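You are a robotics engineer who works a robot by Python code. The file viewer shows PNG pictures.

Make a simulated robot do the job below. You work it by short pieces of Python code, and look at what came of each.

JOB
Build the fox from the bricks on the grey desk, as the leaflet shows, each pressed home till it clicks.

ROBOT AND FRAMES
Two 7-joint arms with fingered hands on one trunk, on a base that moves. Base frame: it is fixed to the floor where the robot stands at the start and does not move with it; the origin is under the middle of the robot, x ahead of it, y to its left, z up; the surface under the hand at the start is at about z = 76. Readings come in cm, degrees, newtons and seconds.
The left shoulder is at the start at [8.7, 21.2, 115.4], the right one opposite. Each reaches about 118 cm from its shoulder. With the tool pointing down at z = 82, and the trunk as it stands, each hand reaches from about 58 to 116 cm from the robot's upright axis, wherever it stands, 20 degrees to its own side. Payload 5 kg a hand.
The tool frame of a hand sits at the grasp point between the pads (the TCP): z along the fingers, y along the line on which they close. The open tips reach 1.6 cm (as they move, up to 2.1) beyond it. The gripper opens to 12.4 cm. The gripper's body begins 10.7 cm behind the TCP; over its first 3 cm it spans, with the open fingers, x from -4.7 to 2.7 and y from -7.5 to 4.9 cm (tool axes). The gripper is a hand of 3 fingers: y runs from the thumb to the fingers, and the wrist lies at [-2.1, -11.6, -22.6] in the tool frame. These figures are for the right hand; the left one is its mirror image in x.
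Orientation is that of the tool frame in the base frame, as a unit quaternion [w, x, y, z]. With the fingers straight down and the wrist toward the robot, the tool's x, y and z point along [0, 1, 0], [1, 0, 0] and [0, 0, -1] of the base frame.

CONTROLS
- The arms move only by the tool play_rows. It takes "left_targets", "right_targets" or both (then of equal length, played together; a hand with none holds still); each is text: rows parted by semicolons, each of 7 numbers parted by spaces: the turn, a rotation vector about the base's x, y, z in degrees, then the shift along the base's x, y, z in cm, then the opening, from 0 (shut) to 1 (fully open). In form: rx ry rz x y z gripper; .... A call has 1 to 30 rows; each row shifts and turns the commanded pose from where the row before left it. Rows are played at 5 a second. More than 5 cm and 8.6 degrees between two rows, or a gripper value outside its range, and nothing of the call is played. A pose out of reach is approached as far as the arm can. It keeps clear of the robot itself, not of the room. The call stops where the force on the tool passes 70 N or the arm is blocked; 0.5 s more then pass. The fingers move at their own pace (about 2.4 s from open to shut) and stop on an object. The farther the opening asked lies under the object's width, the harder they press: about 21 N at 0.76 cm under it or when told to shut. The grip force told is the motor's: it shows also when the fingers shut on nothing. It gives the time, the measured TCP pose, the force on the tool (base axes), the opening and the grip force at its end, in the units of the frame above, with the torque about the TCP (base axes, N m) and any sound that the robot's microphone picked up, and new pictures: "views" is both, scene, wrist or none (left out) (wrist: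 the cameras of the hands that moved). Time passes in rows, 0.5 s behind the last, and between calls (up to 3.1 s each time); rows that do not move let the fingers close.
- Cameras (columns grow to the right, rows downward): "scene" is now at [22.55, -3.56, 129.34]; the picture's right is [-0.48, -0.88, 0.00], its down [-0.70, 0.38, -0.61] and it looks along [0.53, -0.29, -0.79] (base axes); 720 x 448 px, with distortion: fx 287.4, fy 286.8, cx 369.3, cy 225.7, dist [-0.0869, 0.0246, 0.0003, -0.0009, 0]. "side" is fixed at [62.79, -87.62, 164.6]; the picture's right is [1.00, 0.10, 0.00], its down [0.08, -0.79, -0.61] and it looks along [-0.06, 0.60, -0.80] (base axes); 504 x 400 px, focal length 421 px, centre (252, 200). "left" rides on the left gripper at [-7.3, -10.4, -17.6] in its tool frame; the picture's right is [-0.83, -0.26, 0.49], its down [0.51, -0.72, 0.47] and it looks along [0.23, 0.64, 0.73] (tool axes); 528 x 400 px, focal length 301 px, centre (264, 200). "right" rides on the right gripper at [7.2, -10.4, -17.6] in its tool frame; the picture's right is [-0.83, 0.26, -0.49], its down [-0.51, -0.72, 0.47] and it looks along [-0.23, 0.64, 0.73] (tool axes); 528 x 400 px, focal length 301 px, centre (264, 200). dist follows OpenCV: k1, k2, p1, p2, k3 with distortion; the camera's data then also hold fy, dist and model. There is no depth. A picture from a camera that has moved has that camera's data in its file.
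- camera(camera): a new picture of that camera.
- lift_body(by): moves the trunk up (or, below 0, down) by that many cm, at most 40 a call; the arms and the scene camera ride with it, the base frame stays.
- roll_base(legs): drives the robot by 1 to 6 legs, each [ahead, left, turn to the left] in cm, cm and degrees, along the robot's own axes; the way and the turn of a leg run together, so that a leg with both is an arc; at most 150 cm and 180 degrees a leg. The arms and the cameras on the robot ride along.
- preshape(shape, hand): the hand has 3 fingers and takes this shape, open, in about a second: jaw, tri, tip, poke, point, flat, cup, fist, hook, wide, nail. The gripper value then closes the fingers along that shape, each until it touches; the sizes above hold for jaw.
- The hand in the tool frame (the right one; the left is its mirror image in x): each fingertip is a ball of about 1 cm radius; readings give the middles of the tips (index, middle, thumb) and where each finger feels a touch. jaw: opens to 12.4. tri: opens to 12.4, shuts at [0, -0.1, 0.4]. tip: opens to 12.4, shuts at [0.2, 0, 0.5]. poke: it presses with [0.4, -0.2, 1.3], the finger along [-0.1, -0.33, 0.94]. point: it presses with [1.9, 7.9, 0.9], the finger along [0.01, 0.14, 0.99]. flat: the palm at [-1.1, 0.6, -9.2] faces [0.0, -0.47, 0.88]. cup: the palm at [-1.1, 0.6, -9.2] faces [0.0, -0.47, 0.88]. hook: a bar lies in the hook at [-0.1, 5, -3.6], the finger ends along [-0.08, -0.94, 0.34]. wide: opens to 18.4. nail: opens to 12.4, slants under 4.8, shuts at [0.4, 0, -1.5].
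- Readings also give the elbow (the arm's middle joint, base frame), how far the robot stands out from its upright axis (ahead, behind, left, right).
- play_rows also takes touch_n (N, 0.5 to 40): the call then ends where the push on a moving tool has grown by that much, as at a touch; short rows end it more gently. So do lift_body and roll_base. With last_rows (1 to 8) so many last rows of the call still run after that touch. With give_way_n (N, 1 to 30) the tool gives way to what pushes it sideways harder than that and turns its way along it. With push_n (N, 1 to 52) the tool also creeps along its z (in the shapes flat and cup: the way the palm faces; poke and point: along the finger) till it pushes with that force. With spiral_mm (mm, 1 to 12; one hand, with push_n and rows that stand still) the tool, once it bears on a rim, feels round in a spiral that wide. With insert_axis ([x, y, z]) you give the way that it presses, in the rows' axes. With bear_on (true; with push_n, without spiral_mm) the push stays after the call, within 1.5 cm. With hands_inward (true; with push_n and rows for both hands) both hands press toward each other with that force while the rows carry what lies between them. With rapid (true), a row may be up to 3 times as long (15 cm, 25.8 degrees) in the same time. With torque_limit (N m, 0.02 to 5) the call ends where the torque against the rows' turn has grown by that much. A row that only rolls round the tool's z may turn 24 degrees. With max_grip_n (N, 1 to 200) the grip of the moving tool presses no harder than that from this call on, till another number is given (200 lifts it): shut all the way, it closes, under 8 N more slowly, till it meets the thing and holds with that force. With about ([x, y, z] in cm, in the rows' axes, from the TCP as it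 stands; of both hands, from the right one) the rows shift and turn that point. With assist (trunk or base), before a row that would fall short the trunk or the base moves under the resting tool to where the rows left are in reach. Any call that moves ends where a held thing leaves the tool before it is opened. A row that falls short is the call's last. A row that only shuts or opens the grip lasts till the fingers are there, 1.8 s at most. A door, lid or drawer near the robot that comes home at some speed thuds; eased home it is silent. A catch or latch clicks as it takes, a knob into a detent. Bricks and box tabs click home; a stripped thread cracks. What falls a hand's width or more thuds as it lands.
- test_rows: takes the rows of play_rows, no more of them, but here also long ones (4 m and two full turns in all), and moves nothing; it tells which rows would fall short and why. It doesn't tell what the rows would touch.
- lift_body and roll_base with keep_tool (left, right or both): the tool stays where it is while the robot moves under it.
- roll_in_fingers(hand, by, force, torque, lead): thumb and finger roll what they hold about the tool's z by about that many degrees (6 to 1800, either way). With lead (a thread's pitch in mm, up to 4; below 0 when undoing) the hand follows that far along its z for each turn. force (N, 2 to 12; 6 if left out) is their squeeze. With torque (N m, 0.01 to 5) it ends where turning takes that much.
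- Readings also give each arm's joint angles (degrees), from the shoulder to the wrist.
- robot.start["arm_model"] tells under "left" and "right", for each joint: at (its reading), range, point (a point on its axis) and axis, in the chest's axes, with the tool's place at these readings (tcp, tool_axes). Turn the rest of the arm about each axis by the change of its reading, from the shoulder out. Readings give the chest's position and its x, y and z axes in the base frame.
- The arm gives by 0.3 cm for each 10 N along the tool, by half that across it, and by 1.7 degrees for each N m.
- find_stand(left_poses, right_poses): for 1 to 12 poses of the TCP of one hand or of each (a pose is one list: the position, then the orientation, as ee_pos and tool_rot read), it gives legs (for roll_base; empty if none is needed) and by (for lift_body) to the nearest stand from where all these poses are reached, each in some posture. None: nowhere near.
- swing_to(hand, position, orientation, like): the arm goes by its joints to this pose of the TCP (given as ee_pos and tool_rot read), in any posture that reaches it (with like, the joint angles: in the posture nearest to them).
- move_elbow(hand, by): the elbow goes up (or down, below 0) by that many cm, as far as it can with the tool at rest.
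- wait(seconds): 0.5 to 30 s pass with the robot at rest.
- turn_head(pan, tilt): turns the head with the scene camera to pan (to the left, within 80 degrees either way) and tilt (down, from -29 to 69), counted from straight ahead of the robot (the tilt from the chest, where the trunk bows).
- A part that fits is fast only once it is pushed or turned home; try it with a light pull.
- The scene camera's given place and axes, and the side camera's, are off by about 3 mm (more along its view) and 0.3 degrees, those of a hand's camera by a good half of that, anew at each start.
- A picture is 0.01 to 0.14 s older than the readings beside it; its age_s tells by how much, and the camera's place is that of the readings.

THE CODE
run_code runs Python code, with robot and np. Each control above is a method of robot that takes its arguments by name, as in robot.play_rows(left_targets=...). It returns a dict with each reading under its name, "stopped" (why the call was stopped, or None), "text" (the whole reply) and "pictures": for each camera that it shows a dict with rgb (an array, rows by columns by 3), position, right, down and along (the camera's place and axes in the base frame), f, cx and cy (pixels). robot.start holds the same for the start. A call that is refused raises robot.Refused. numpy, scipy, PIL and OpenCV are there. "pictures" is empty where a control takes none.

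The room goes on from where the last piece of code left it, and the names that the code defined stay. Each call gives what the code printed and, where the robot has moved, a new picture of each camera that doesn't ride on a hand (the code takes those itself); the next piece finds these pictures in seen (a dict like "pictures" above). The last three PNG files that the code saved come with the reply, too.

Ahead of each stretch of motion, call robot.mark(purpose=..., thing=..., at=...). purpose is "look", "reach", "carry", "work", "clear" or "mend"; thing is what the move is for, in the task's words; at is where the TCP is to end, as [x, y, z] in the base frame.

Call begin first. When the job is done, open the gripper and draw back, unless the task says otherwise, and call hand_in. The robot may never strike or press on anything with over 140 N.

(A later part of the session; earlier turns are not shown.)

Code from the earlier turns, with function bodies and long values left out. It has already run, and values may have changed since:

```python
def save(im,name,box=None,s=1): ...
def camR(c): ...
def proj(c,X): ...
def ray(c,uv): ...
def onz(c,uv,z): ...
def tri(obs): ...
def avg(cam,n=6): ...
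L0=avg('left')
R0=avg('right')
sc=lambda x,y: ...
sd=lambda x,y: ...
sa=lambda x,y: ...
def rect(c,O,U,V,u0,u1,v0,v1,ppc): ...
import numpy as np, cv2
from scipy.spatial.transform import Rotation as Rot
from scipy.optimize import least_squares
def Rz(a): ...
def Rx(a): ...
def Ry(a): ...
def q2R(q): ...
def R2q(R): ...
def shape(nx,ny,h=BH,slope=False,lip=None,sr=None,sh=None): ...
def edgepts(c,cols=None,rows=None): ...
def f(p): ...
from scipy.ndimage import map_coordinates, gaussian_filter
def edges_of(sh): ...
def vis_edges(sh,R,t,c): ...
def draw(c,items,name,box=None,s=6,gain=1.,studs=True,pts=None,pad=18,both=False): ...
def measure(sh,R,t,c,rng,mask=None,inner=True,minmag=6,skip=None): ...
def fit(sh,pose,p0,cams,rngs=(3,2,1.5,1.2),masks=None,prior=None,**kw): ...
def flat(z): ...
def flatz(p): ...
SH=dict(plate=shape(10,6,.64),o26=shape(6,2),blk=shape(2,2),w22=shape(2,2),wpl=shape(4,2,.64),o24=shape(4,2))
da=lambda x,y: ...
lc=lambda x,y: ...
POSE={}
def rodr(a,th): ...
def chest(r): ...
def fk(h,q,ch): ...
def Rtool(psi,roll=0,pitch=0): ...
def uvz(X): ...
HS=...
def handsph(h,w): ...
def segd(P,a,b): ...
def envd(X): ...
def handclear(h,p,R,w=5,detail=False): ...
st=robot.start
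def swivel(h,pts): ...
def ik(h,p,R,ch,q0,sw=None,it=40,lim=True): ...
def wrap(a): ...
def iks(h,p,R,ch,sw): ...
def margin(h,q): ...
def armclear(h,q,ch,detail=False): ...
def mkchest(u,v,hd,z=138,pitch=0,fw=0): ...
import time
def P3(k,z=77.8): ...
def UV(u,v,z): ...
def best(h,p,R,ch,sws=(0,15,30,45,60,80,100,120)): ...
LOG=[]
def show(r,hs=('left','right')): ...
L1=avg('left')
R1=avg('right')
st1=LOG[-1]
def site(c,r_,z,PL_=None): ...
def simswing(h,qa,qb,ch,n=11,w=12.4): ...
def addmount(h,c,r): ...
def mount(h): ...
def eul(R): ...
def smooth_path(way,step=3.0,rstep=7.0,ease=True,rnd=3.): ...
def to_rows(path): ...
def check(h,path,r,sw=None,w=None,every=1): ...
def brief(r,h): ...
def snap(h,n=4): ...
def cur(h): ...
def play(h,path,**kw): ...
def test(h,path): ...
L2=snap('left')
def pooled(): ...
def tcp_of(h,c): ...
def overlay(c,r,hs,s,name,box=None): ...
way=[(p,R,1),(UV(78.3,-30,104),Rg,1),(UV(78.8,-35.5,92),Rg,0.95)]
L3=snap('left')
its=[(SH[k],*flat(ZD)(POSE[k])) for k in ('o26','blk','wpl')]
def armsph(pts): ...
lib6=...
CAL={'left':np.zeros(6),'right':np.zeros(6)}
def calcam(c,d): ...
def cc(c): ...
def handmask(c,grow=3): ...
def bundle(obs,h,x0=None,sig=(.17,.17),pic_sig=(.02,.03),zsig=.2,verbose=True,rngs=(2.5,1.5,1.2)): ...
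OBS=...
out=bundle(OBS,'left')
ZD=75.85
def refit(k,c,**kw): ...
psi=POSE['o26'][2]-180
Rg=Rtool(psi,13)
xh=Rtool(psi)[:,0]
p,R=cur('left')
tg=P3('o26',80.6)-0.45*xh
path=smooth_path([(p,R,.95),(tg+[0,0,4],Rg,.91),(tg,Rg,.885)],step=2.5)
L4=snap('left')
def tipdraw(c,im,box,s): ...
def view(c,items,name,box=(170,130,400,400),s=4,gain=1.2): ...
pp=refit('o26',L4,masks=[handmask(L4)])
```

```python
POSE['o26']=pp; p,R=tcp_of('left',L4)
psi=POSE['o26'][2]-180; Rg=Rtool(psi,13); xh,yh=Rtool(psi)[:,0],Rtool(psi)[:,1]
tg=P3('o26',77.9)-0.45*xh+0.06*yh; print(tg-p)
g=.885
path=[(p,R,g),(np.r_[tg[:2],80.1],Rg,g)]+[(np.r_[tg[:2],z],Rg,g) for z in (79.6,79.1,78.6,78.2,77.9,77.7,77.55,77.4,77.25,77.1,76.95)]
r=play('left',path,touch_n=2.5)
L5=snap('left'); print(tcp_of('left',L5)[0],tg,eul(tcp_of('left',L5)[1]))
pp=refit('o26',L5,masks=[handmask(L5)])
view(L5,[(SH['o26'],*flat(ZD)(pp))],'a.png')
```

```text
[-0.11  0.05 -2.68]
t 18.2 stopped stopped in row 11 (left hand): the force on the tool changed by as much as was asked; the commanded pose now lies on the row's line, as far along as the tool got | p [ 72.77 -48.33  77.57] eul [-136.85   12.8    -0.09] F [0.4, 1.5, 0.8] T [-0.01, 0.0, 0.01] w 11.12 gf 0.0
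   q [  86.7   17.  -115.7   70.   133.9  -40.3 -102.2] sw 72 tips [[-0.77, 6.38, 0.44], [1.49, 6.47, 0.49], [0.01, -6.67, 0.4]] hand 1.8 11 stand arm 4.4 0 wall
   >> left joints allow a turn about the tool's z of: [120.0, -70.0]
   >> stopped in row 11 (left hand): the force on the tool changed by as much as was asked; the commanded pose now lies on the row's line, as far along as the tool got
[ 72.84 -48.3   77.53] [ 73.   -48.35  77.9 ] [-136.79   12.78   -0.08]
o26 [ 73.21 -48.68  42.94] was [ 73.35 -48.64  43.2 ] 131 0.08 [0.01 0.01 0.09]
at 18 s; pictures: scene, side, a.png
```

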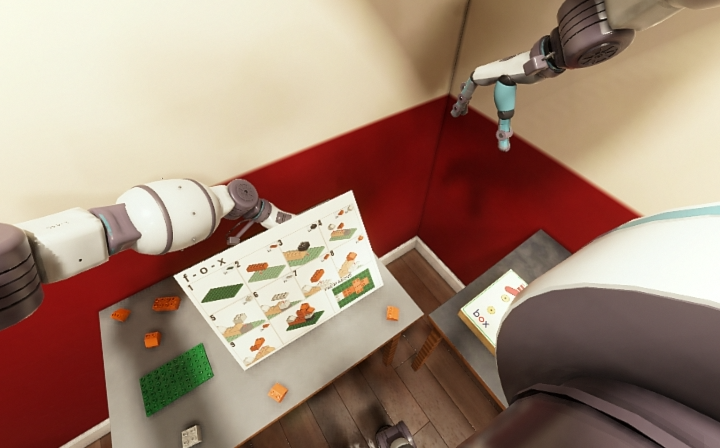

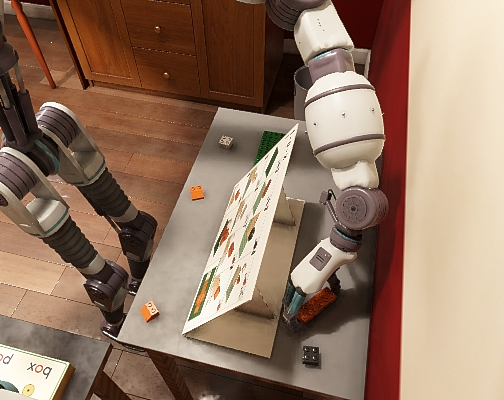

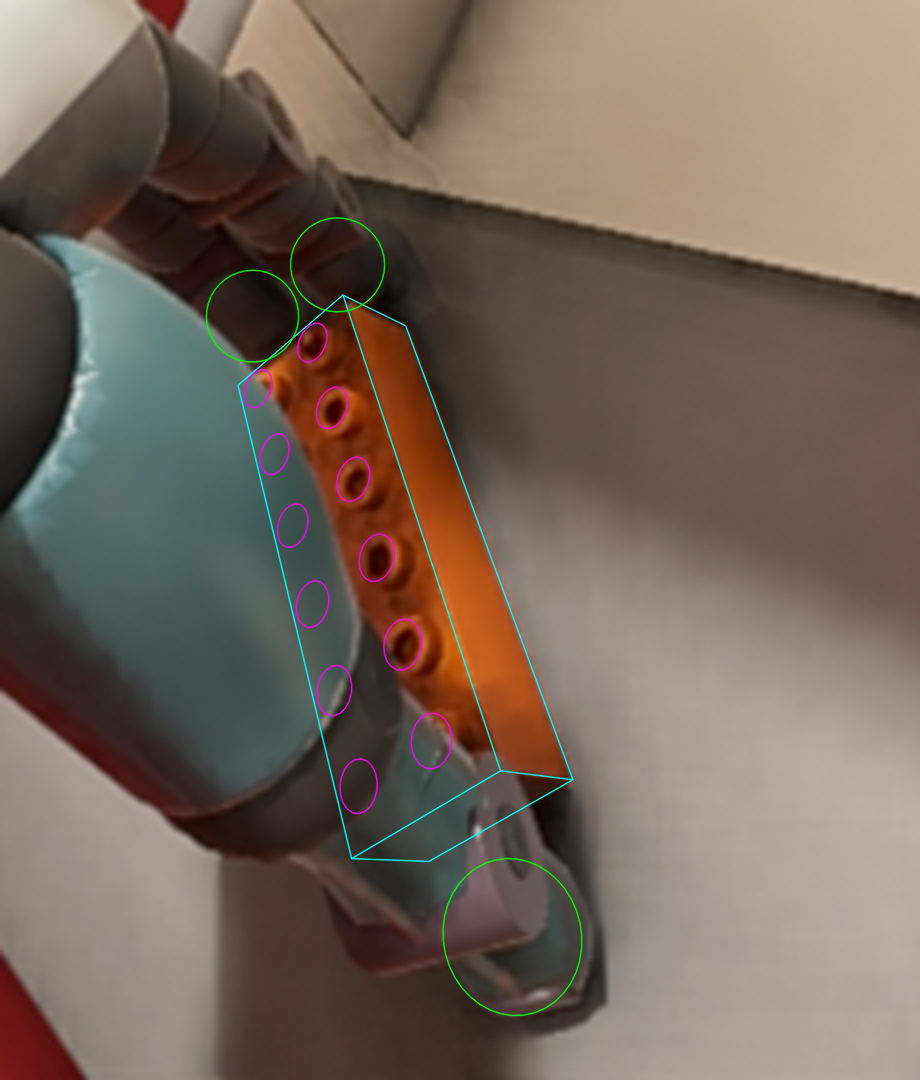

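```python
ZD=75.95
r=robot.play_rows(left_targets='0 0 0 0 0 0.12 0.885; 0 0 0 0 0 0 0.6; 0 0 0 0 0 0 0.6'); brief(r,'left')
L6=snap('left'); print(tcp_of('left',L6)[0],eul(tcp_of('left',L6)[1]))
POSE['o26']=pp
pp=refit('o26',L6,masks=[handmask(L6)])
view(L6,[(SH['o26'],*flat(ZD)(pp))],'a.png')
```

```text
t 19.7 stopped None | p [ 72.78 -48.07  77.82] eul [-136.71   12.73   -0.25] F [-0.3, -0.2, 1.3] T [-0.01, 0.11, 0.02] w 8.94 gf 21.1
   q [  86.8   17.2 -115.7   70.3  133.9  -40.3 -102.1] sw 72 tips [[-0.81, 5.42, 0.46], [1.51, 5.43, 0.49], [0.07, -5.62, 0.34]] hand 2.1 0 wall arm 4.4 0 wall
   >> left_mean force: [0.07, -0.74, 1.33]
   >> left_touch: [[-0.92, 4.81, 0.56], [1.54, 4.77, 0.51], [0.02, -4.89, 0.42]]
   >> right_mean force: [0.45, -0.14, -0.11]
   >> left joints allow a turn about the tool's z of: [120.0, -70.0]
[ 72.78 -47.98  77.69] [-136.84   12.72   -0.13]
o26 [ 73.24 -48.41  42.62] was [ 73.21 -48.68  42.94] 117 0.09 [0.01 0.01 0.1 ]
at 20 s; pictures: scene, side, a.png
```

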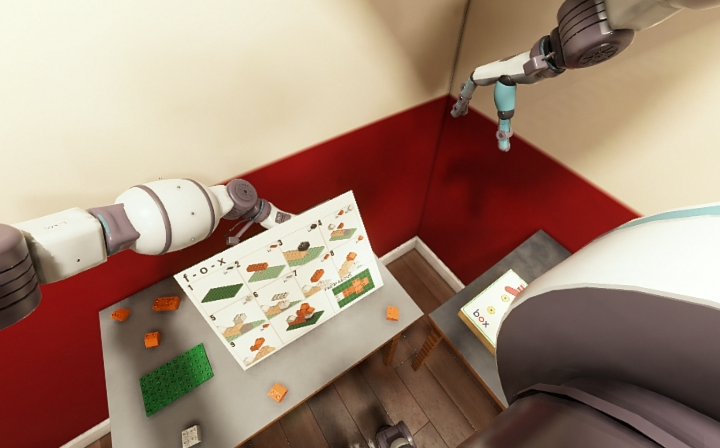

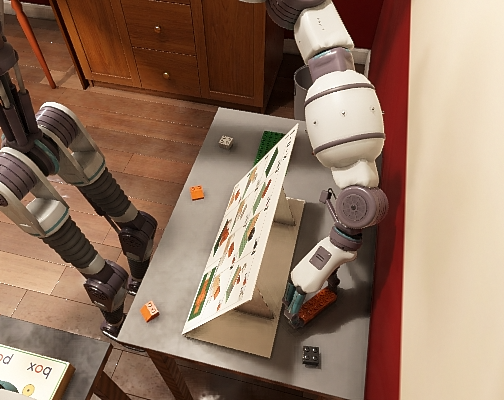

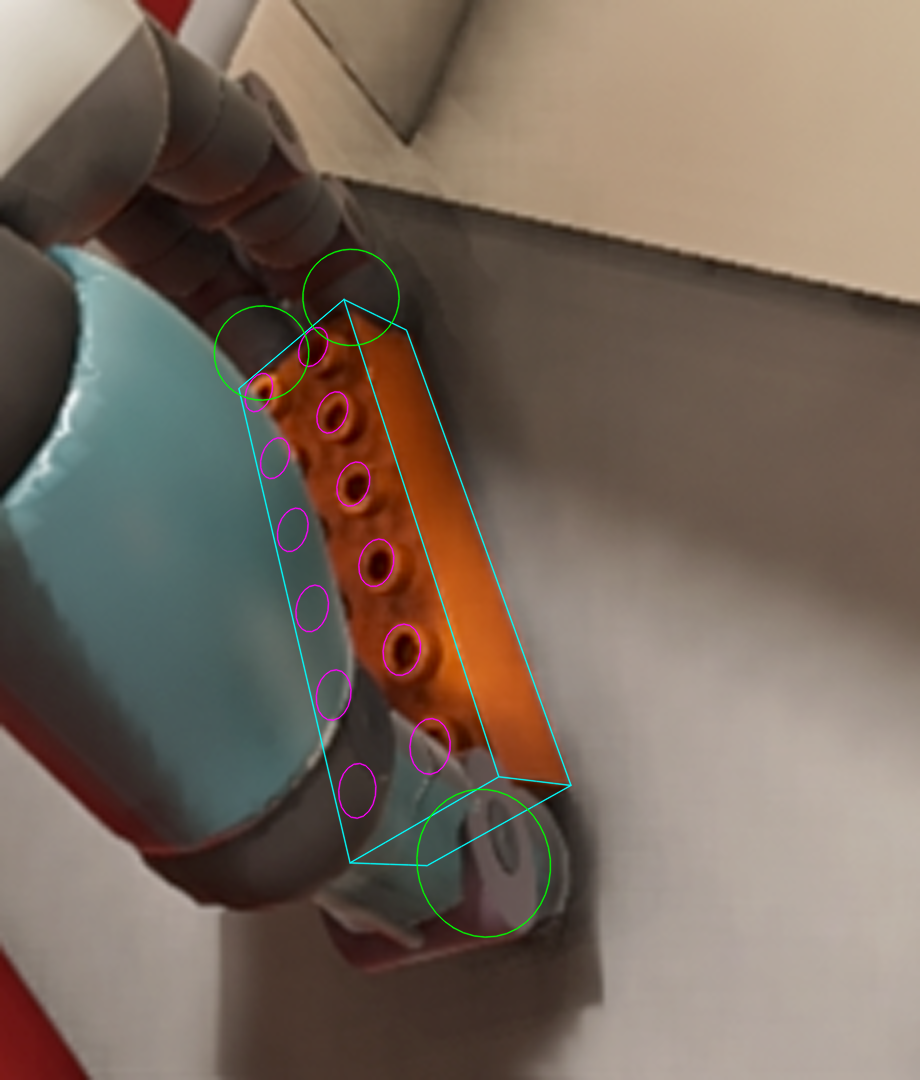

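```python
def inhand(c,Rb,tb):
    p,R=tcp_of(c['hand'],c); return R.T@Rb,R.T@(tb-p)
HR,Ht=inhand(L6,*flat(ZD)(pp)); print(Ht,Rot.from_matrix(HR).as_rotvec(degrees=True))
PL=POSE['plate'].copy(); ZP=ZD+.64
def tool_for(Rb,tb,HR,Ht):
    R=Rb@HR.T; return tb-R@Ht,R
pF,RF=tool_for(Rz(PL[2]),site(2.5,2.5,ZP),HR,Ht); print(pF,uvz(pF),eul(RF))
p,R=cur('left'); g=.6
way=[(p,R,g),(p+[0,0,3.5],R,g),(UV(78.6,-31,85),R,g),(UV(77,-3,88),Rtool(-112,13),g),(UV(70,3.5,88),Rtool(-102,13),g),(pF+[0,0,7],RF,g)]
path=smooth_path(way,step=3.5); check('left',path,LOG[-1],sw=80); test('left',path)
```

```text
[ 0.22 -0.04  1.84] [-121.1   119.94  -13.35]
[60.22 -5.65 78.33] [60.41  2.84 78.33] [-96.84  12.72  -0.13]
0 [ 78.8 -37.3  77.7] [-137.   13.   -0.] g0.60 True [  82   19 -107   71  124  -44  -98] sw80 hand 2.1 0 wall arm 3.0 3 leaflet
1 [ 78.8 -37.3  78.3] [-137.   13.   -0.] g0.60 True [  83   19 -107   71  124  -44  -97] sw80 hand 2.1 0 wall arm 3.4 3 leaflet
2 [ 78.8 -36.8  79.7] [-137.   13.   -0.] g0.60 True [  84   21 -107   73  123  -45  -96] sw80 hand 2.2 0 wall arm 4.2 3 leaflet
3 [ 78.7 -35.4  81.7] [-137.   13.   -0.] g0.60 True [  85   23 -107   76  122  -45  -95] sw80 hand 2.2 0 wall arm 4.6 0 wall
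4 [ 78.6 -32.9  83.6] [-136.   13.   -0.] g0.60 True [  86   26 -106   80  122  -46  -93] sw80 hand 2.4 0 wall arm 4.8 0 wall
5 [ 78.5 -29.8  84.8] [-135.   13.   -0.] g0.60 True [  87   30 -106   83  121  -46  -92] sw80 hand 2.7 0 wall arm 5.3 0 wall
6 [ 78.3 -26.5  85.5] [-133.   13.   -0.] g0.60 True [  87   35 -105   86  119  -45  -91] sw80 hand 3.4 0 wall arm 6.0 0 wall
7 [ 78.1 -23.   85.9] [-130.   13.   -0.] g0.60 True [  87   39 -104   89  118  -44  -89] sw80 hand 4.2 0 wall arm 6.9 0 wall
8 [ 78.  -19.7  86.2] [-127.   13.   -0.] g0.60 True [  86   43 -104   92  116  -44  -87] sw80 hand 4.9 8 leaflet arm 7.8 0 wall
9 [ 77.8 -16.2  86.6] [-124.   13.   -0.] g0.60 True [  86   47 -103   94  115  -43  -86] sw80 hand 5.8 0 wall arm 8.8 0 wall
10 [ 77.6 -12.9  86.9] [-121.   13.   -0.] g0.60 True [  85   51 -102   96  114  -43  -85] sw80 hand 5.7 11 stand arm 9.8 0 wall
11 [77.4 -9.4 87.3] [-118.   13.   -0.] g0.60 True [  84   55 -100   97  114  -43  -84] sw80 hand 5.4 4 leaflet arm 10.8 0 wall
12 [77.  -6.  87.7] [-115.   13.   -0.] g0.60 True [ 83  59 -99  99 113 -43 -83] sw80 hand 5.6 5 leaflet arm 12.0 0 wall
13 [75.9 -3.1 87.9] [-111.   13.   -0.] g0.60 True [ 81  62 -97 101 112 -42 -81] sw80 hand 5.7 5 leaflet arm 13.8 0 wall
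14 [74.1 -0.4 88. ] [-108.   13.   -0.] g0.60 True [ 78  67 -94 104 109 -41 -78] sw80 hand 5.7 6 leaflet arm 16.5 0 wall
15 [71.4  1.7 87.9] [-104.   13.   -0.] g0.60 True [ 73  71 -90 108 105 -39 -75] sw80 hand 5.8 6 leaflet arm 19.9 0 wall
16 [68.6  2.8 87.5] [-102.   13.   -0.] g0.60 True [ 65  74 -84 112 101 -37 -70] sw80 hand 5.8 10 leaflet arm 23.2 0 wall
17 [65.4  3.2 86.7] [-100.   13.   -0.] g0.60 True [ 55  77 -75 116  95 -36 -65] sw80 hand 5.2 10 leaflet arm 24.6 0 leaflet
18 [62.6  3.  85.9] [-98.  13.  -0.] g0.60 True [ 44  78 -67 119  90 -34 -61] sw80 hand 4.7 10 leaflet arm 25.3 0 leaflet
19 [61.   2.9 85.5] [-97.  13.  -0.] g0.60 True [ 37  78 -61 121  87 -34 -58] sw80 hand 4.7 12 leaflet arm 25.7 0 leaflet
20 [60.4  2.8 85.3] [-97.  13.  -0.] g0.60 True [ 34  78 -58 122  85 -33 -58] sw80 hand 4.6 11 leaflet arm 25.9 0 leaflet
every row is in reach
left fingertips at the last pose, as now bent (base frame): [[59.0, -11.2, 84.7], [61.2, -11.5, 85.2], [61.0, -0.4, 84.9]]
at 20 s; pictures: scene, side
```

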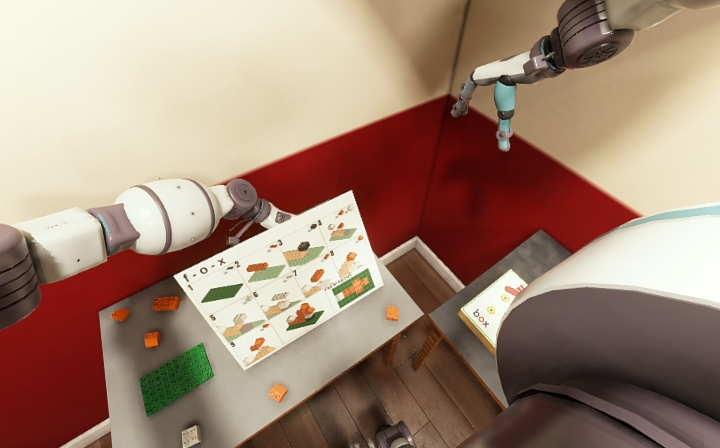

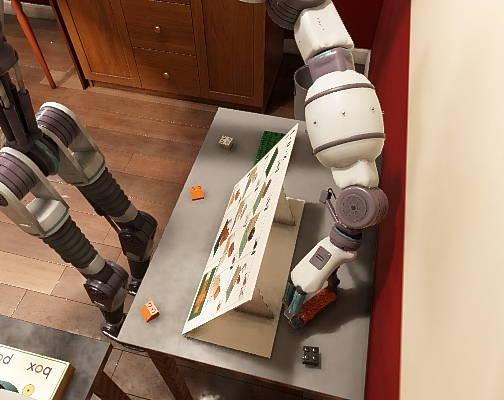

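```python
robot.mark(purpose='carry',thing='orange 2x6 brick',at=pF.round(1).tolist())
way[-1]=(pF+[0,0,6],RF,g)
path=smooth_path(way,step=3.5); r=play('left',path)
L7=snap('left'); p,R=tcp_of('left',L7); print(p,path[-1][0],eul(R))
view(L7,[(SH['o26'],R@HR,p+R@Ht),(SH['plate'],*flat(ZD)(PL))],'a.png',box=(150,100,480,400))
```

```text
t 24.4 stopped None | p [60.28 -5.79 84.33] eul [-96.84  12.79  -0.27] F [-0.3, 0.5, 0.0] T [0.01, 0.03, -0.01] w 8.95 gf 21.0
   q [  90.7   77.6 -121.8  121.2   89.   -20.5  -55.8] sw 66 tips [[-0.75, 5.29, 0.54], [1.51, 5.43, 0.49], [0.07, -5.62, 0.34]] hand 3.9 11 leaflet arm 25.4 0 leaflet
   >> left_touch: [[-0.77, 4.7, 0.51], [1.49, 4.69, 0.57], [0.14, -4.89, 0.4]]
   >> left joints allow a turn about the tool's z of: [200.0, 0.0]
[60.27 -5.79 84.3 ] [60.22 -5.65 84.33] [-96.73  12.91  -0.1 ]
at 24 s; pictures: scene, side, a.png
```

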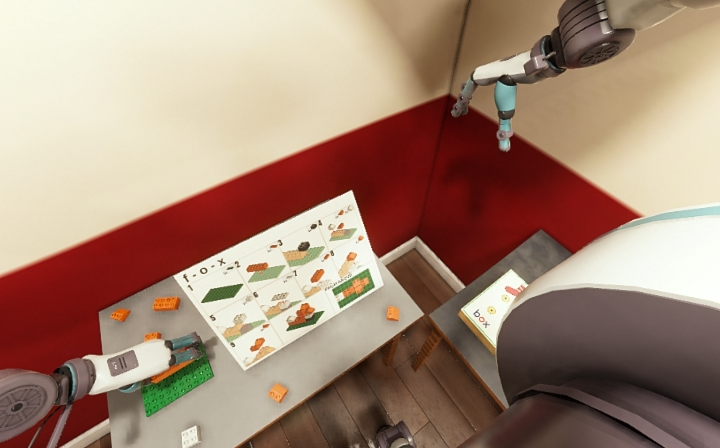

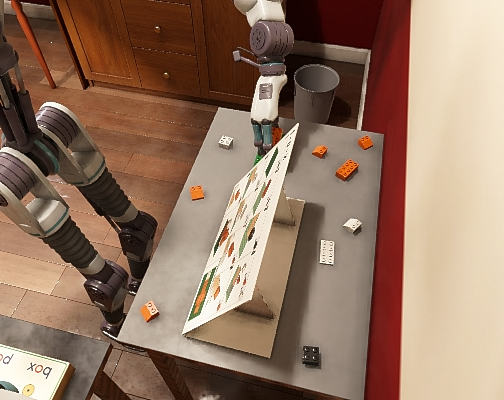

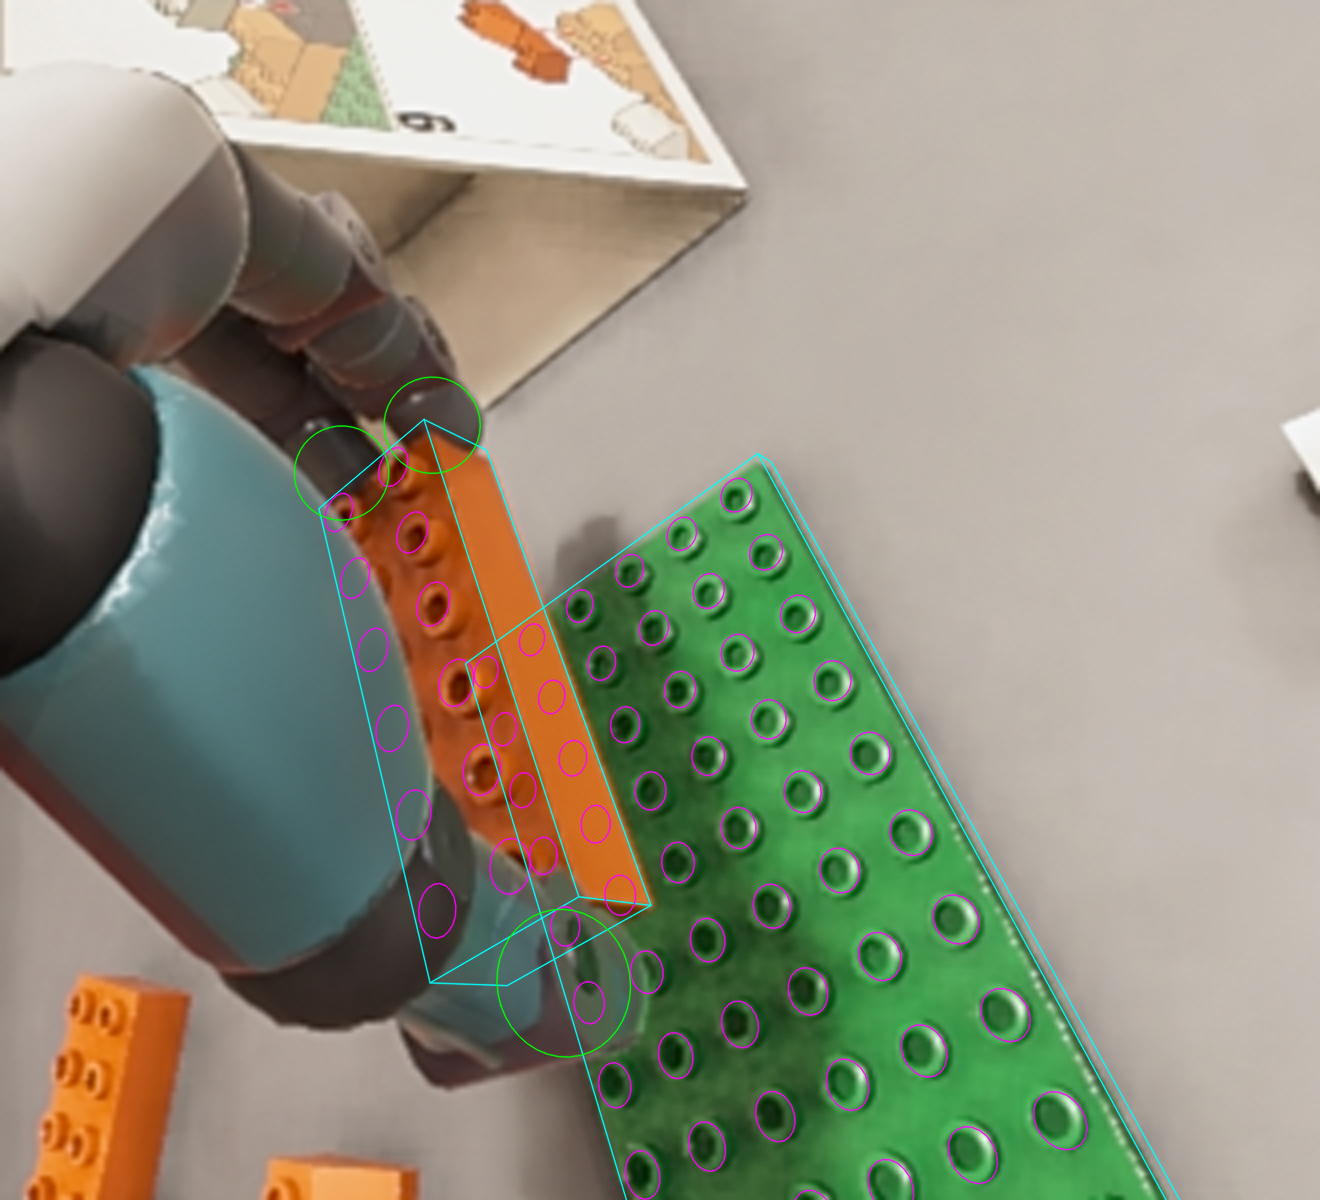

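```python
lib7=r'''
RI=0.29
_measure0=measure if '_measure0' not in globals() else _measure0
def studmeas(sh,R,t,c,rng,mask=None,minmag=5,only=None,ri=None):
    ri=RI if ri is None else ri
    H,W=c['rgb'].shape[:2]; out=[]; th=np.arange(10)*2*np.pi/10; rng=min(rng,1.3)
    for si,s in enumerate(sh['st']):
        if only is not None and not only(s): continue
        X=s+np.stack([ri*np.cos(th),ri*np.sin(th),0*th+sh['sh']],1); Tn=np.stack([-np.sin(th),np.cos(th),0*th],1)
        P_=proj(c,X@R.T+t); D=proj(c,(X+.01*Tn)@R.T+t)-P_; D/=np.linalg.norm(D,axis=1)[:,None]
        if np.ptp(P_[:,0])+np.ptp(P_[:,1])<9: continue
        if not(6<P_[:,0].min() and P_[:,0].max()<W-6 and 6<P_[:,1].min() and P_[:,1].max()<H-6): continue
        if mask is not None and mask[P_[:,1].astype(int),P_[:,0].astype(int)].any(): continue
        ctr=P_.mean(0)
        for x,p,d in zip(X,P_,D):
            nn=np.array([-d[1],d[0]]); nn*=np.sign(nn@(p-ctr)); o=np.arange(-rng-1,rng+1.01,.25)
            G=p-.5+o[:,None,None]*nn+np.array([-.6,0,.6])[None,:,None]*d
            pr=np.stack([map_coordinates(ch,[G[...,1],G[...,0]],order=1).mean(1) for ch in c['_f']],1).sum(1)/1.7
            g=pr[4:]-pr[:-4]; oo=o[2:-2]      # dark hole to light rim
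            pk=[i for i in range(1,len(g)-1) if g[i]>=g[i-1] and g[i]>=g[i+1]]
            if not pk: continue
            i=max(pk,key=lambda i:g[i])
            if g[i]<minmag: continue
            j=slice(max(0,i-3),i+4); gg=np.clip(g[j]-.7*g[i],0,None); off=(gg*oo[j]).sum()/gg.sum()
            out.append((x,p+off*nn,nn,.8*min(1,g[i]/20)))
    return out
def measure(sh,R,t,c,rng,mask=None,studs=True,only=None,edges=True,**kw):
    out=_measure0(sh,R,t,c,rng,mask,**kw)
    if not edges: out=[]
    if studs and rng<=2: out=out+studmeas(sh,R,t,c,rng,mask,only=only)
    return out
def silh(c,items,grow=2):
    m=np.zeros(c['rgb'].shape[:2],np.uint8)
    for sh,R,t in items:
        X=np.vstack([V for V,_ in sh['F']]+[sh['st']+[dx,dy,sh['sh']] for dx,dy in ((.47,0),(-.47,0),(0,.47),(0,-.47))])
        cv2.fillConvexPoly(m,cv2.convexHull(np.round(proj(c,X@R.T+t)-.5).astype(np.int32)),1)
    return cv2.dilate(m,np.ones((2*grow+1,2*grow+1),np.uint8))
def handmask(c,grow=2):
    h=c['hand']; r=c['read']; p,R=tcp_of(h,c); k=cc(c); im=cv2.GaussianBlur(c['rgb'],(0,0),.7).astype(float)
    m=np.zeros(c['rgb'].shape[:2],np.uint8); tips=np.array(r[h+'_fingertips']); sx=-1 if h=='left' else 1
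    def ball(x,rad):
        X=R@x+p; d=(X-k['position'])@k['along']; u=proj(k,X)[0]; cv2.circle(m,(int(u[0]),int(u[1])),int(rad*k['f']/d+grow),1,-1)
    b=np.array([-.6*sx,-3.6,-10.5])
    for s in np.linspace(0,1,25):
        x=tips[2]+(b-tips[2])*s+np.array([0,-1,0])*THB*np.sin(np.pi*s); ball(x,1.1+.75*min(1,s*1.5))
    poly=np.array([(0,150),(160,110),(205,125),(215,170),(200,200),(140,280),(60,400),(0,400)])
    if h=='right': poly=np.stack([528-poly[:,0],poly[:,1]],1)
    cv2.fillPoly(m,[poly.astype(np.int32)],1)
    return m
THB=0.6
def showmask(c,m,name,box=(150,100,480,400),s=3):
    im=c['rgb'].copy(); im[m>0]=(im[m>0]*.5+np.array([0,0,120])).astype(np.uint8); save(im,name,box,s)
'''
open('lib7.py','w').write(lib7); exec(lib7)
hm=handmask(L7); p,R=tcp_of('left',L7); held=[(SH['o26'],R@HR,p+R@Ht)]
mp=hm|silh(cc(L7),held,3)
showmask(L7,mp,'a.png')
# stud height from the brick in two pictures
for sh_ in (.25,.3,.35,.4,.45):
    s=shape(6,2,sh=sh_); o=[]
    for c in (L3,L4):
        a,ia=fit(s,flat(ZD),POSE['o26'],[cc(c)],masks=[handmask(c)],studs=False)
        b,ib=fit(s,flat(ZD),a,[cc(c)],rngs=(2,1.5,1.2),masks=[handmask(c)],edges=False); o.append(((b-a).round(3).tolist(),ib['n'],ib['med']))
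    print(sh_,o)
a,ia=fit(SH['plate'],flatz,[*PL,ZD],[cc(L7)],masks=[mp],rngs=(2,1.5,1.2,1.2),edges=False); print(a,ia['n'],ia['med'],ia['sd'])
draw(cc(L7),[(SH['plate'],*flatz(a))],'b.png',(280,200,440,400),6,pts=ia['pts'][0])
```

```text
0.25 [([0.033, -0.082, -0.196], 120, 0.13), ([0.063, -0.059, 0.055], 110, 0.23)]
0.3 [([0.032, -0.054, -0.191], 120, 0.14), ([0.064, -0.016, 0.075], 110, 0.25)]
0.35 [([0.03, -0.026, -0.191], 120, 0.15), ([0.065, 0.029, 0.111], 110, 0.28)]
0.4 [([0.029, 0.002, -0.195], 120, 0.16), ([0.068, 0.075, 0.128], 110, 0.29)]
0.45 [([0.027, 0.03, -0.197], 120, 0.18), ([0.071, 0.12, 0.15], 111, 0.33)]
[61.42 -2.63 82.48 75.69] 370 0.13 [0.01 0.01 0.05 0.02]
at 24 s; pictures: a.png, b.png
```

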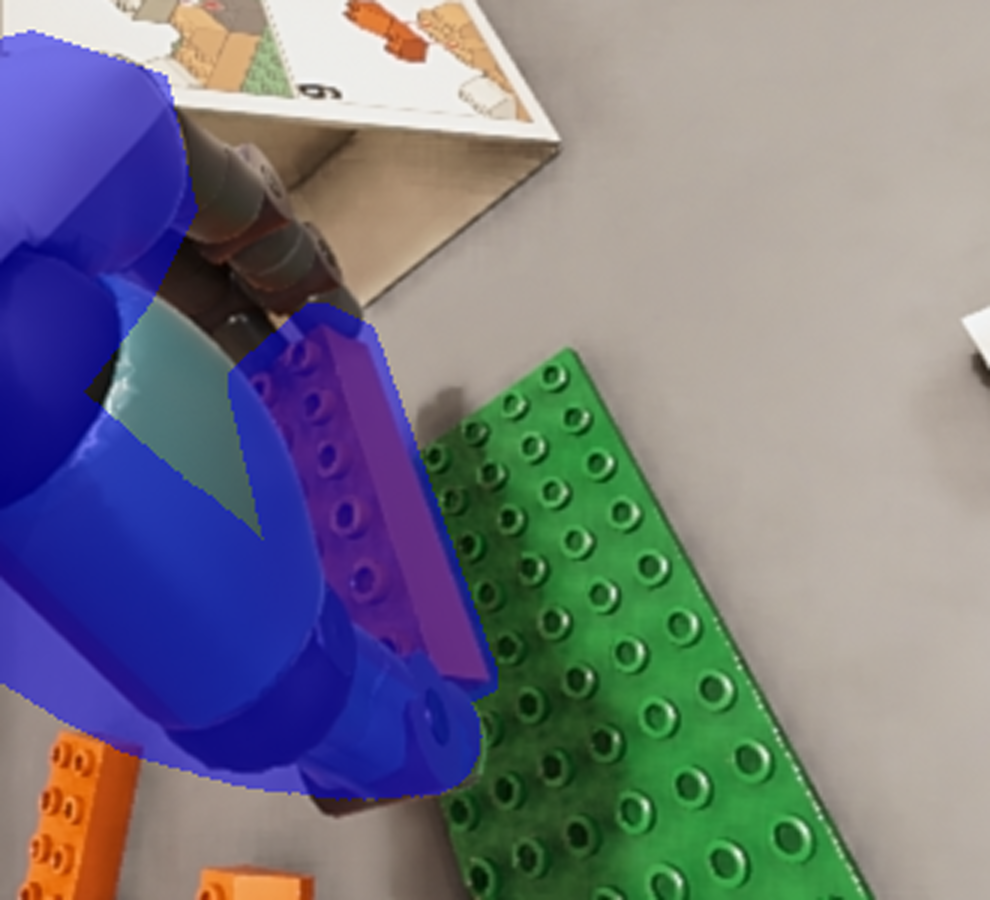

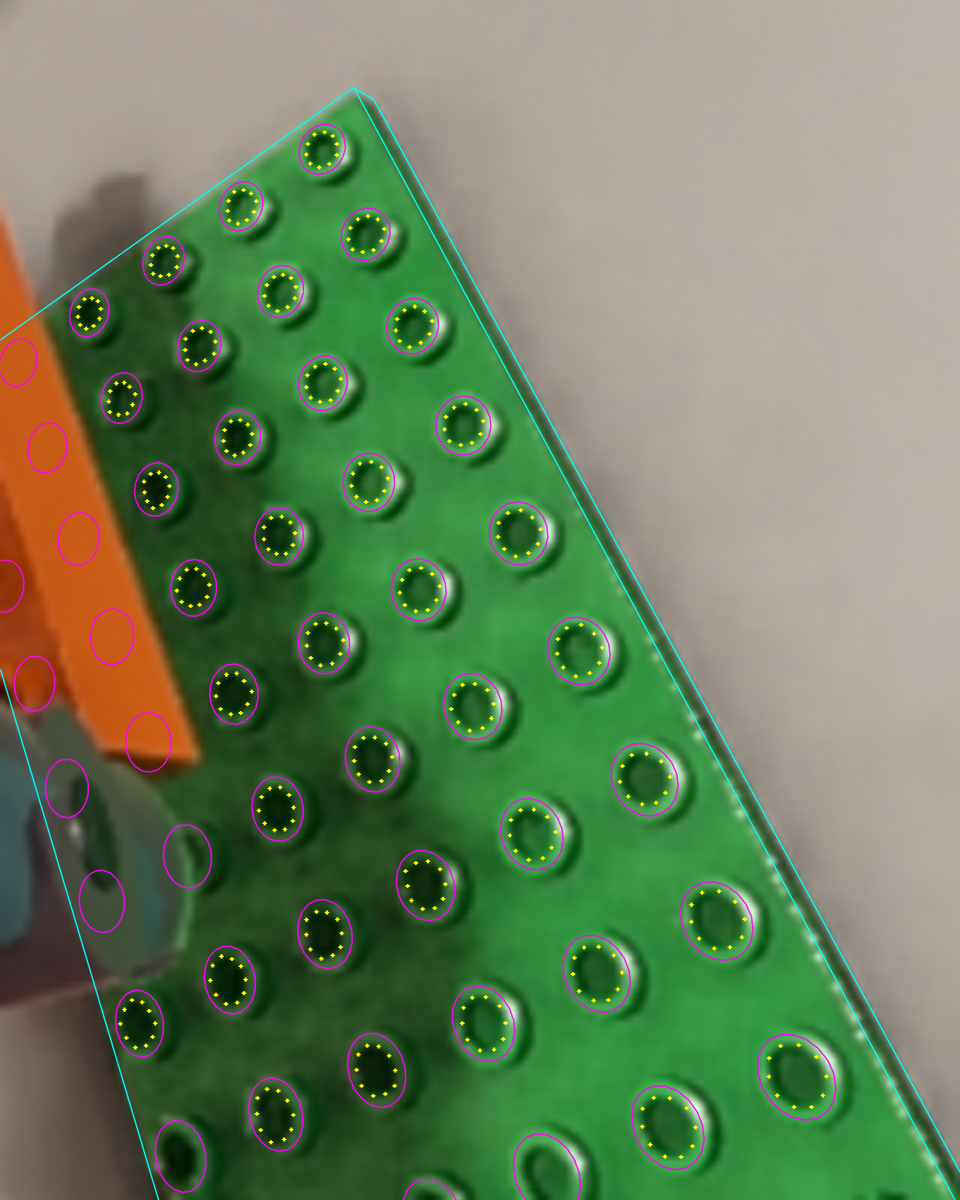

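```python
def handmask(c,grow=2):
    h=c['hand']; r=c['read']; p,R=tcp_of(h,c); k=cc(c)
    m=np.zeros(c['rgb'].shape[:2],np.uint8); tips=np.array(r[h+'_fingertips']); sx=-1 if h=='left' else 1
    def ball(x,rad):
        X=R@x+p; d=(X-k['position'])@k['along']; u=proj(k,X)[0]; cv2.circle(m,(int(u[0]),int(u[1])),int(rad*k['f']/d+grow),1,-1)
    b=np.array([0,-2.3,-10.0])
    for s in np.linspace(0,1,25):
        x=tips[2]+(b-tips[2])*s+np.array([0,-1,0])*THB*np.sin(np.pi*s); ball(x,1.1+.65*min(1,s*1.5))
    poly=np.array([(0,150),(160,110),(205,125),(215,170),(200,200),(140,280),(60,400),(0,400)])
    if h=='right': poly=np.stack([528-poly[:,0],poly[:,1]],1)
    cv2.fillPoly(m,[poly.astype(np.int32)],1)
    return m
src=lib6[lib6.index('def bundle'):]
src=src.replace("np.zeros(len(names))]","np.zeros(len(names)),0,0]").replace("return flat(x[6])(x[i:i+3])","return flat(x[6]+(x[-1] if n.startswith('plate') else 0))(x[i:i+3])")
src=src.replace("(x[6]-76)/zsig","(x[6]-75.98)/zsig").replace("x[nd:]/.4]","x[nd:-2]/.4,x[-2]/fsig,x[-1]/.3]").replace("verbose=True","verbose=True,fsig=1e-5")
src=src.replace("def cam(x,c): return calcam(c,x[:6]+x[no+6*pi(c):no+6*pi(c)+6])","def cam(x,c):\n        k=calcam(c,x[:6]+x[no+6*pi(c):no+6*pi(c)+6]); k['f']=k['f']*(1+x[-2]); return k")
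src=src.replace("        print('per picture'","        print('focal',x[-2],'plate dz',x[-1],sd[-1]); print(x[no:nd].reshape(-1,6))\n        print('per picture'")
exec(src)
hm=handmask(L7); mp=hm|silh(cc(L7),held,3); showmask(L7,hm,'a.png')
OBS=[(k,c) for c in (L0,L1) for k in ('plate','o24','slC','slD')]+[('wsl',L1)]+[(k,c) for c in (L2,L3) for k in ('o26','wpl','blk')]+[('o26',c,handmask(c)) for c in (L4,L5)]+[('plate',L7,mp),('o24',L7,mp),('slC',L7,mp)]
t0=time.time(); out=bundle(OBS,'left',pic_sig=(.06,.08),zsig=.07,rngs=(2.5,2,1.2)); print(time.time()-t0)
```

```text
cal [-0.17, -0.031, -0.279, -0.102, -0.13, -0.15] sd [0.07 0.07 0.07 0.1  0.09 0.12] desk 75.926 +- 0.065
blk [ 72.47 -59.66  -0.17] sd [0.09 0.08 0.72] dil -0.42
o24 [81.79 -7.91 52.8 ] sd [0.08 0.09 0.29] dil -0.24
o26 [ 73.31 -48.67  43.36] sd [0.07 0.08 0.18] dil -0.27
plate [61.38 -2.6  82.83] sd [0.07 0.07 0.16] dil -0.42
slC [ 74.33  -1.31 149.37] sd [0.07 0.07 0.4 ] dil -0.38
slD [ 87.65   3.39 -53.15] sd [0.08 0.1  0.94] dil -0.18
wpl [ 76.06 -34.65  87.05] sd [0.07 0.07 0.21] dil -0.16
wsl [ 82.51 -26.31 139.93] sd [0.11 0.1  1.11] dil -0.52
med [('plate', 0, 322, 0.13), ('o24', 0, 94, 0.15), ('slC', 0, 74, 0.3), ('slD', 0, 47, 0.09), ('plate', 1, 158, 0.17), ('o24', 1, 69, 0.15), ('slC', 1, 51, 0.14), ('slD', 1, 31, 0.17), ('wsl', 1, 46, 0.14), ('o26', 2, 89, 0.21), ('wpl', 2, 85, 0.2), ('blk', 2, 26, 0.14), ('o26', 3, 287, 0.14), ('wpl', 3, 171, 0.09), ('blk', 3, 50, 0.08), ('o26', 4, 314, 0.2), ('o26', 5, 206, 0.15), ('plate', 6, 607, 0.13), ('o24', 6, 105, 0.18), ('slC', 6, 32, 0.14)]
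focal 7.402745113595607e-08 plate dz 0.0018661962828478553 0.03532683657032866
[[ 0.03 -0.05  0.05  0.05 -0.01 -0.03]
 [ 0.03  0.08  0.02 -0.12  0.05  0.06]
 [-0.05  0.04  0.05 -0.06 -0.08  0.02]
 [-0.02  0.04 -0.   -0.04 -0.04 -0.02]
 [ 0.   -0.1  -0.06  0.09  0.05 -0.03]
 [ 0.01 -0.01 -0.03 -0.   -0.02  0.04]
 [-0.04 -0.01 -0.06  0.05  0.01 -0.08]]
per picture [0.05 0.1  0.06 0.12 0.08 0.08]
86.60303616523743
at 24 s; pictures: a.png
```

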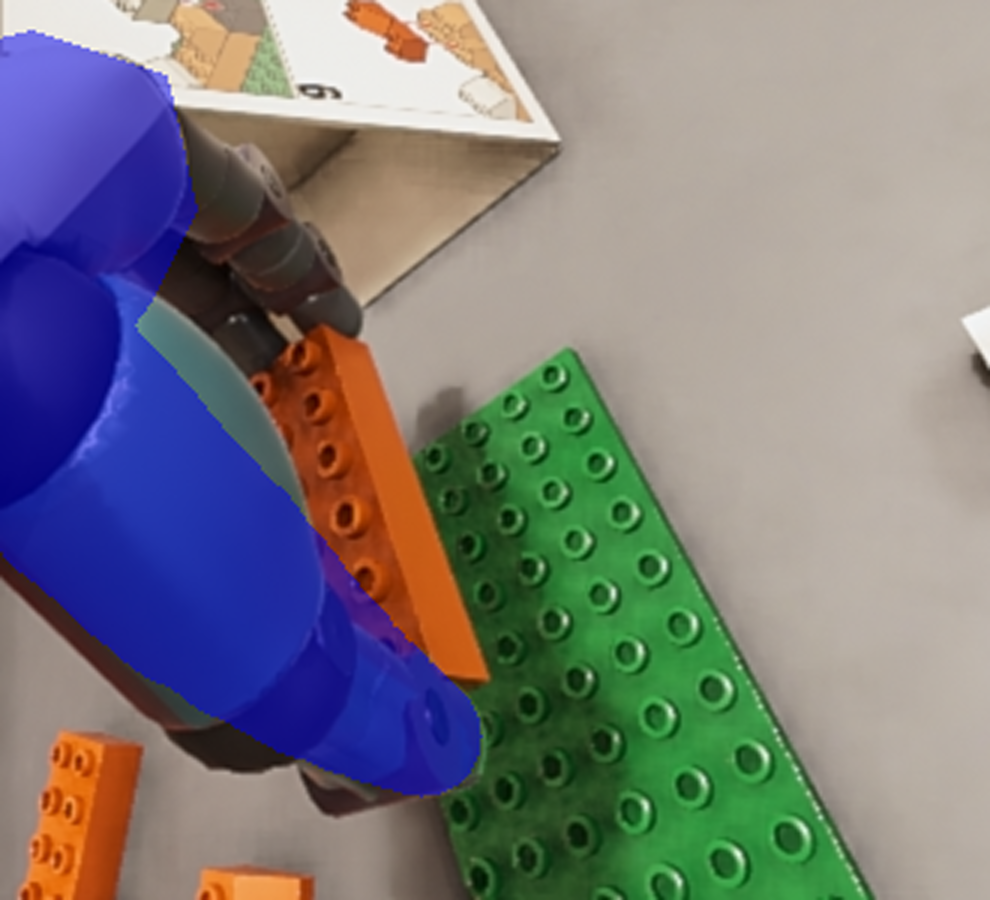

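```python
CAL['left']=out[0]; ZD=75.94; ZP=ZD+.64
for k in out[2]: POSE[k]=out[2][k].copy()
PL=POSE['plate'].copy()
lib8=r'''
DIL=0.25
def measure(sh,R,t,c,rng,mask=None,studs=True,only=None,edges=True,**kw):
    out=_measure0(sh,R,t,c,rng,mask,**kw)
    if not edges: out=[]
    hull=cv2.convexHull(proj(c,np.vstack([V for V,_ in sh['F']])@R.T+t).astype(np.float32)); o2=[]
    for X,U,N,w in out:
        a=proj(c,R@X+t)[0]; T=lambda x:cv2.pointPolygonTest(hull,tuple(map(float,x)),True)
        if abs(T(a))<.15: U=U+N*DIL*np.sign(T(a-N)-T(a+N))
        o2.append((X,U,N,w))
    if studs and rng<=2: o2=o2+studmeas(sh,R,t,c,rng,mask,only=only)
    return o2
def handmask(c,grow=2):
    h=c['hand']; r=c['read']; p,R=tcp_of(h,c); k=cc(c)
    m=np.zeros(c['rgb'].shape[:2],np.uint8); tips=np.array(r[h+'_fingertips']); sx=-1 if h=='left' else 1
    def ball(x,rad):
        X=R@x+p; d=(X-k['position'])@k['along']; u=proj(k,X)[0]; cv2.circle(m,(int(u[0]),int(u[1])),int(rad*k['f']/d+grow),1,-1)
    b=np.array([0,-2.8,-10.0])
    for s in np.linspace(0,1,25):
        x=tips[2]+(b-tips[2])*s+np.array([0,-1,0])*THB*np.sin(np.pi*s); ball(x,1.1+.6*min(1,s*1.2))
    poly=np.array([(0,150),(160,110),(205,125),(215,170),(200,200),(140,280),(60,400),(0,400)])
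    if h=='right': poly=np.stack([528-poly[:,0],poly[:,1]],1)
    cv2.fillPoly(m,[poly.astype(np.int32)],1)
    im=cv2.GaussianBlur(c['rgb'],(0,0),.8).astype(float); teal=(im[...,2]>im[...,0]+4)&(im[...,1]>im[...,0]+4)&(im[...,2]>.82*im[...,1])
    near=cv2.dilate(m,np.ones((41,41),np.uint8))
    teal=cv2.morphologyEx((teal&(near>0)).astype(np.uint8),cv2.MORPH_OPEN,np.ones((5,5),np.uint8))
    return m|cv2.dilate(teal,np.ones((2*grow+1,2*grow+1),np.uint8))
def fitheld(k,c,HR,Ht,prior=(.1,.1,.06,1,1,1),mask=None,rngs=(2.5,2,1.5,1.2),**kw):
    """deviation in the brick's own axes: shift, turn"""
    p,R=tcp_of(c['hand'],c); Rb,tb=R@HR,p+R@Ht; piv=np.array([0,0,min(1.2,SH[k]['h'])])
    def pose(d):
        Q=Rb@Rot.from_rotvec(np.radians(d[3:])).as_matrix(); return Q,tb+Rb@(d[:3]+piv)-Q@piv
    d,inf=fit(SH[k],pose,np.zeros(6),[cc(c)],rngs=rngs,masks=[handmask(c) if mask is None else mask],prior=prior,**kw)
    print('held',k,'moved by',d.round(3).tolist(),inf['n'],inf['med'],'sd',inf['sd']); return (*inhand(c,*pose(d)),inf)
BUILT=[]   # (name, col, row, z over the plate's top, turn)
def built(PL_,dz=0): return [(SH[k],Rz(PL_[2]+a),site(c_,r_,ZP+z+dz,PL_)) for k,c_,r_,z,a in BUILT]
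def fitplate(c,held=(),dz=False,extra=None,**kw):
    k=cc(c); m=handmask(c,3)|silh(k,list(held)+built(PL),3)
    if extra is not None: m=m|extra
    a,ia=fit(SH['plate'],flatz,[*PL,ZD],[k],masks=[m],rngs=kw.pop('rngs',(3,2,1.5,1.2)),prior=(1,1,3,.06),**kw)
    print('plate',a,ia['n'],ia['med'],'sd',ia['sd']); return a,ia
def hpose(c,HR,Ht):
    p,R=tcp_of(c['hand'],c); return R@HR,p+R@Ht
def report(Rb,tb,Rt,tt):
    e=Rz(-PL[2]); print('brick off target (along fox, across, up):',(e@(tb-tt)).round(3).tolist(),'turn',(e@Rot.from_matrix(Rb@Rt.T).as_rotvec(degrees=True)).round(2).tolist())
'''
open('lib8.py','w').write(lib8); exec(lib8)
THB=.7
pp=refit('o26',L6,masks=[handmask(L6)]); HR,Ht=inhand(L6,*flat(ZD)(pp)); print(Ht)
HR,Ht,inf=fitheld('o26',L7,HR,Ht); print(Ht)
a,ia=fitplate(L7,[(SH['o26'],*hpose(L7,HR,Ht))])
draw(cc(L7),[(SH['o26'],*hpose(L7,HR,Ht))],'a.png',(220,195,340,355),8,pts=inf['pts'][0])
Rt,tt=Rz(a[2]),site(2.5,2.5,a[3]+.64,a); report(*hpose(L7,HR,Ht),Rt,tt)
pF,RF=tool_for(Rt,tt,HR,Ht); p,R=tcp_of('left',L7)
path=smooth_path([(p,R,g),(pF+[0,0,3],RF,g),(pF+[0,0,.75],RF,g)],step=2); r=play('left',path)
L8=snap('left')
HR,Ht,inf=fitheld('o26',L8,HR,Ht,prior=(.05,.05,.03,.5,.5,.5))
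a,ia=fitplate(L8,[(SH['o26'],*hpose(L8,HR,Ht))])
Rt,tt=Rz(a[2]),site(2.5,2.5,a[3]+.64,a); report(*hpose(L8,HR,Ht),Rt,tt)
view(L8,[(SH['o26'],*hpose(L8,HR,Ht)),(SH['plate'],*flatz(a))],'b.png',box=(190,160,420,400),s=5)
```

```text
o26 [ 73.35 -48.47  43.05] was [ 73.31 -48.67  43.36] 189 0.14 [0.01 0.01 0.09]
[ 0.33 -0.08  1.87]
held o26 moved by [0.074, 0.023, -0.021, 1.569, -0.715, 0.612] 195 0.18 sd [0.03 0.02 0.04 0.23 0.26 0.17]
[ 0.27 -0.17  1.88]
plate [61.43 -2.61 82.82 75.83] 622 0.12 sd [0.   0.01 0.03 0.01]
brick off target (along fox, across, up): [0.078, 0.065, 6.064] turn [1.38, -0.74, 0.95]
t 25.8 stopped None | p [60.29 -5.86 79.14] eul [-97.38  13.99  -0.83] F [-0.4, 0.7, -0.5] T [-0.01, 0.01, 0.01] w 8.95 gf 21.4
   q [  84.9   73.8 -122.1  116.3   91.   -14.   -61.2] sw 62 tips [[-0.75, 5.29, 0.54], [1.51, 5.43, 0.49], [0.07, -5.62, 0.34]] hand 4.3 10 leaflet arm 23.3 0 desk
   >> left_touch: [[-0.73, 4.73, 0.5], [1.52, 4.68, 0.44], [-0.01, -4.84, 0.4]]
   >> left joints allow a turn about the tool's z of: [200.0, 0.0]
held o26 moved by [-0.002, 0.019, -0.004, 0.727, -0.013, -0.322] 189 0.13 sd [0.02 0.01 0.02 0.22 0.21 0.14]
plate [61.38 -2.69 82.82 75.81] 459 0.22 sd [0.01 0.01 0.03 0.01]
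brick off target (along fox, across, up): [-0.031, 0.055, 0.779] turn [0.9, -0.0, -0.16]
at 26 s; pictures: scene, side, a.png, b.png
```

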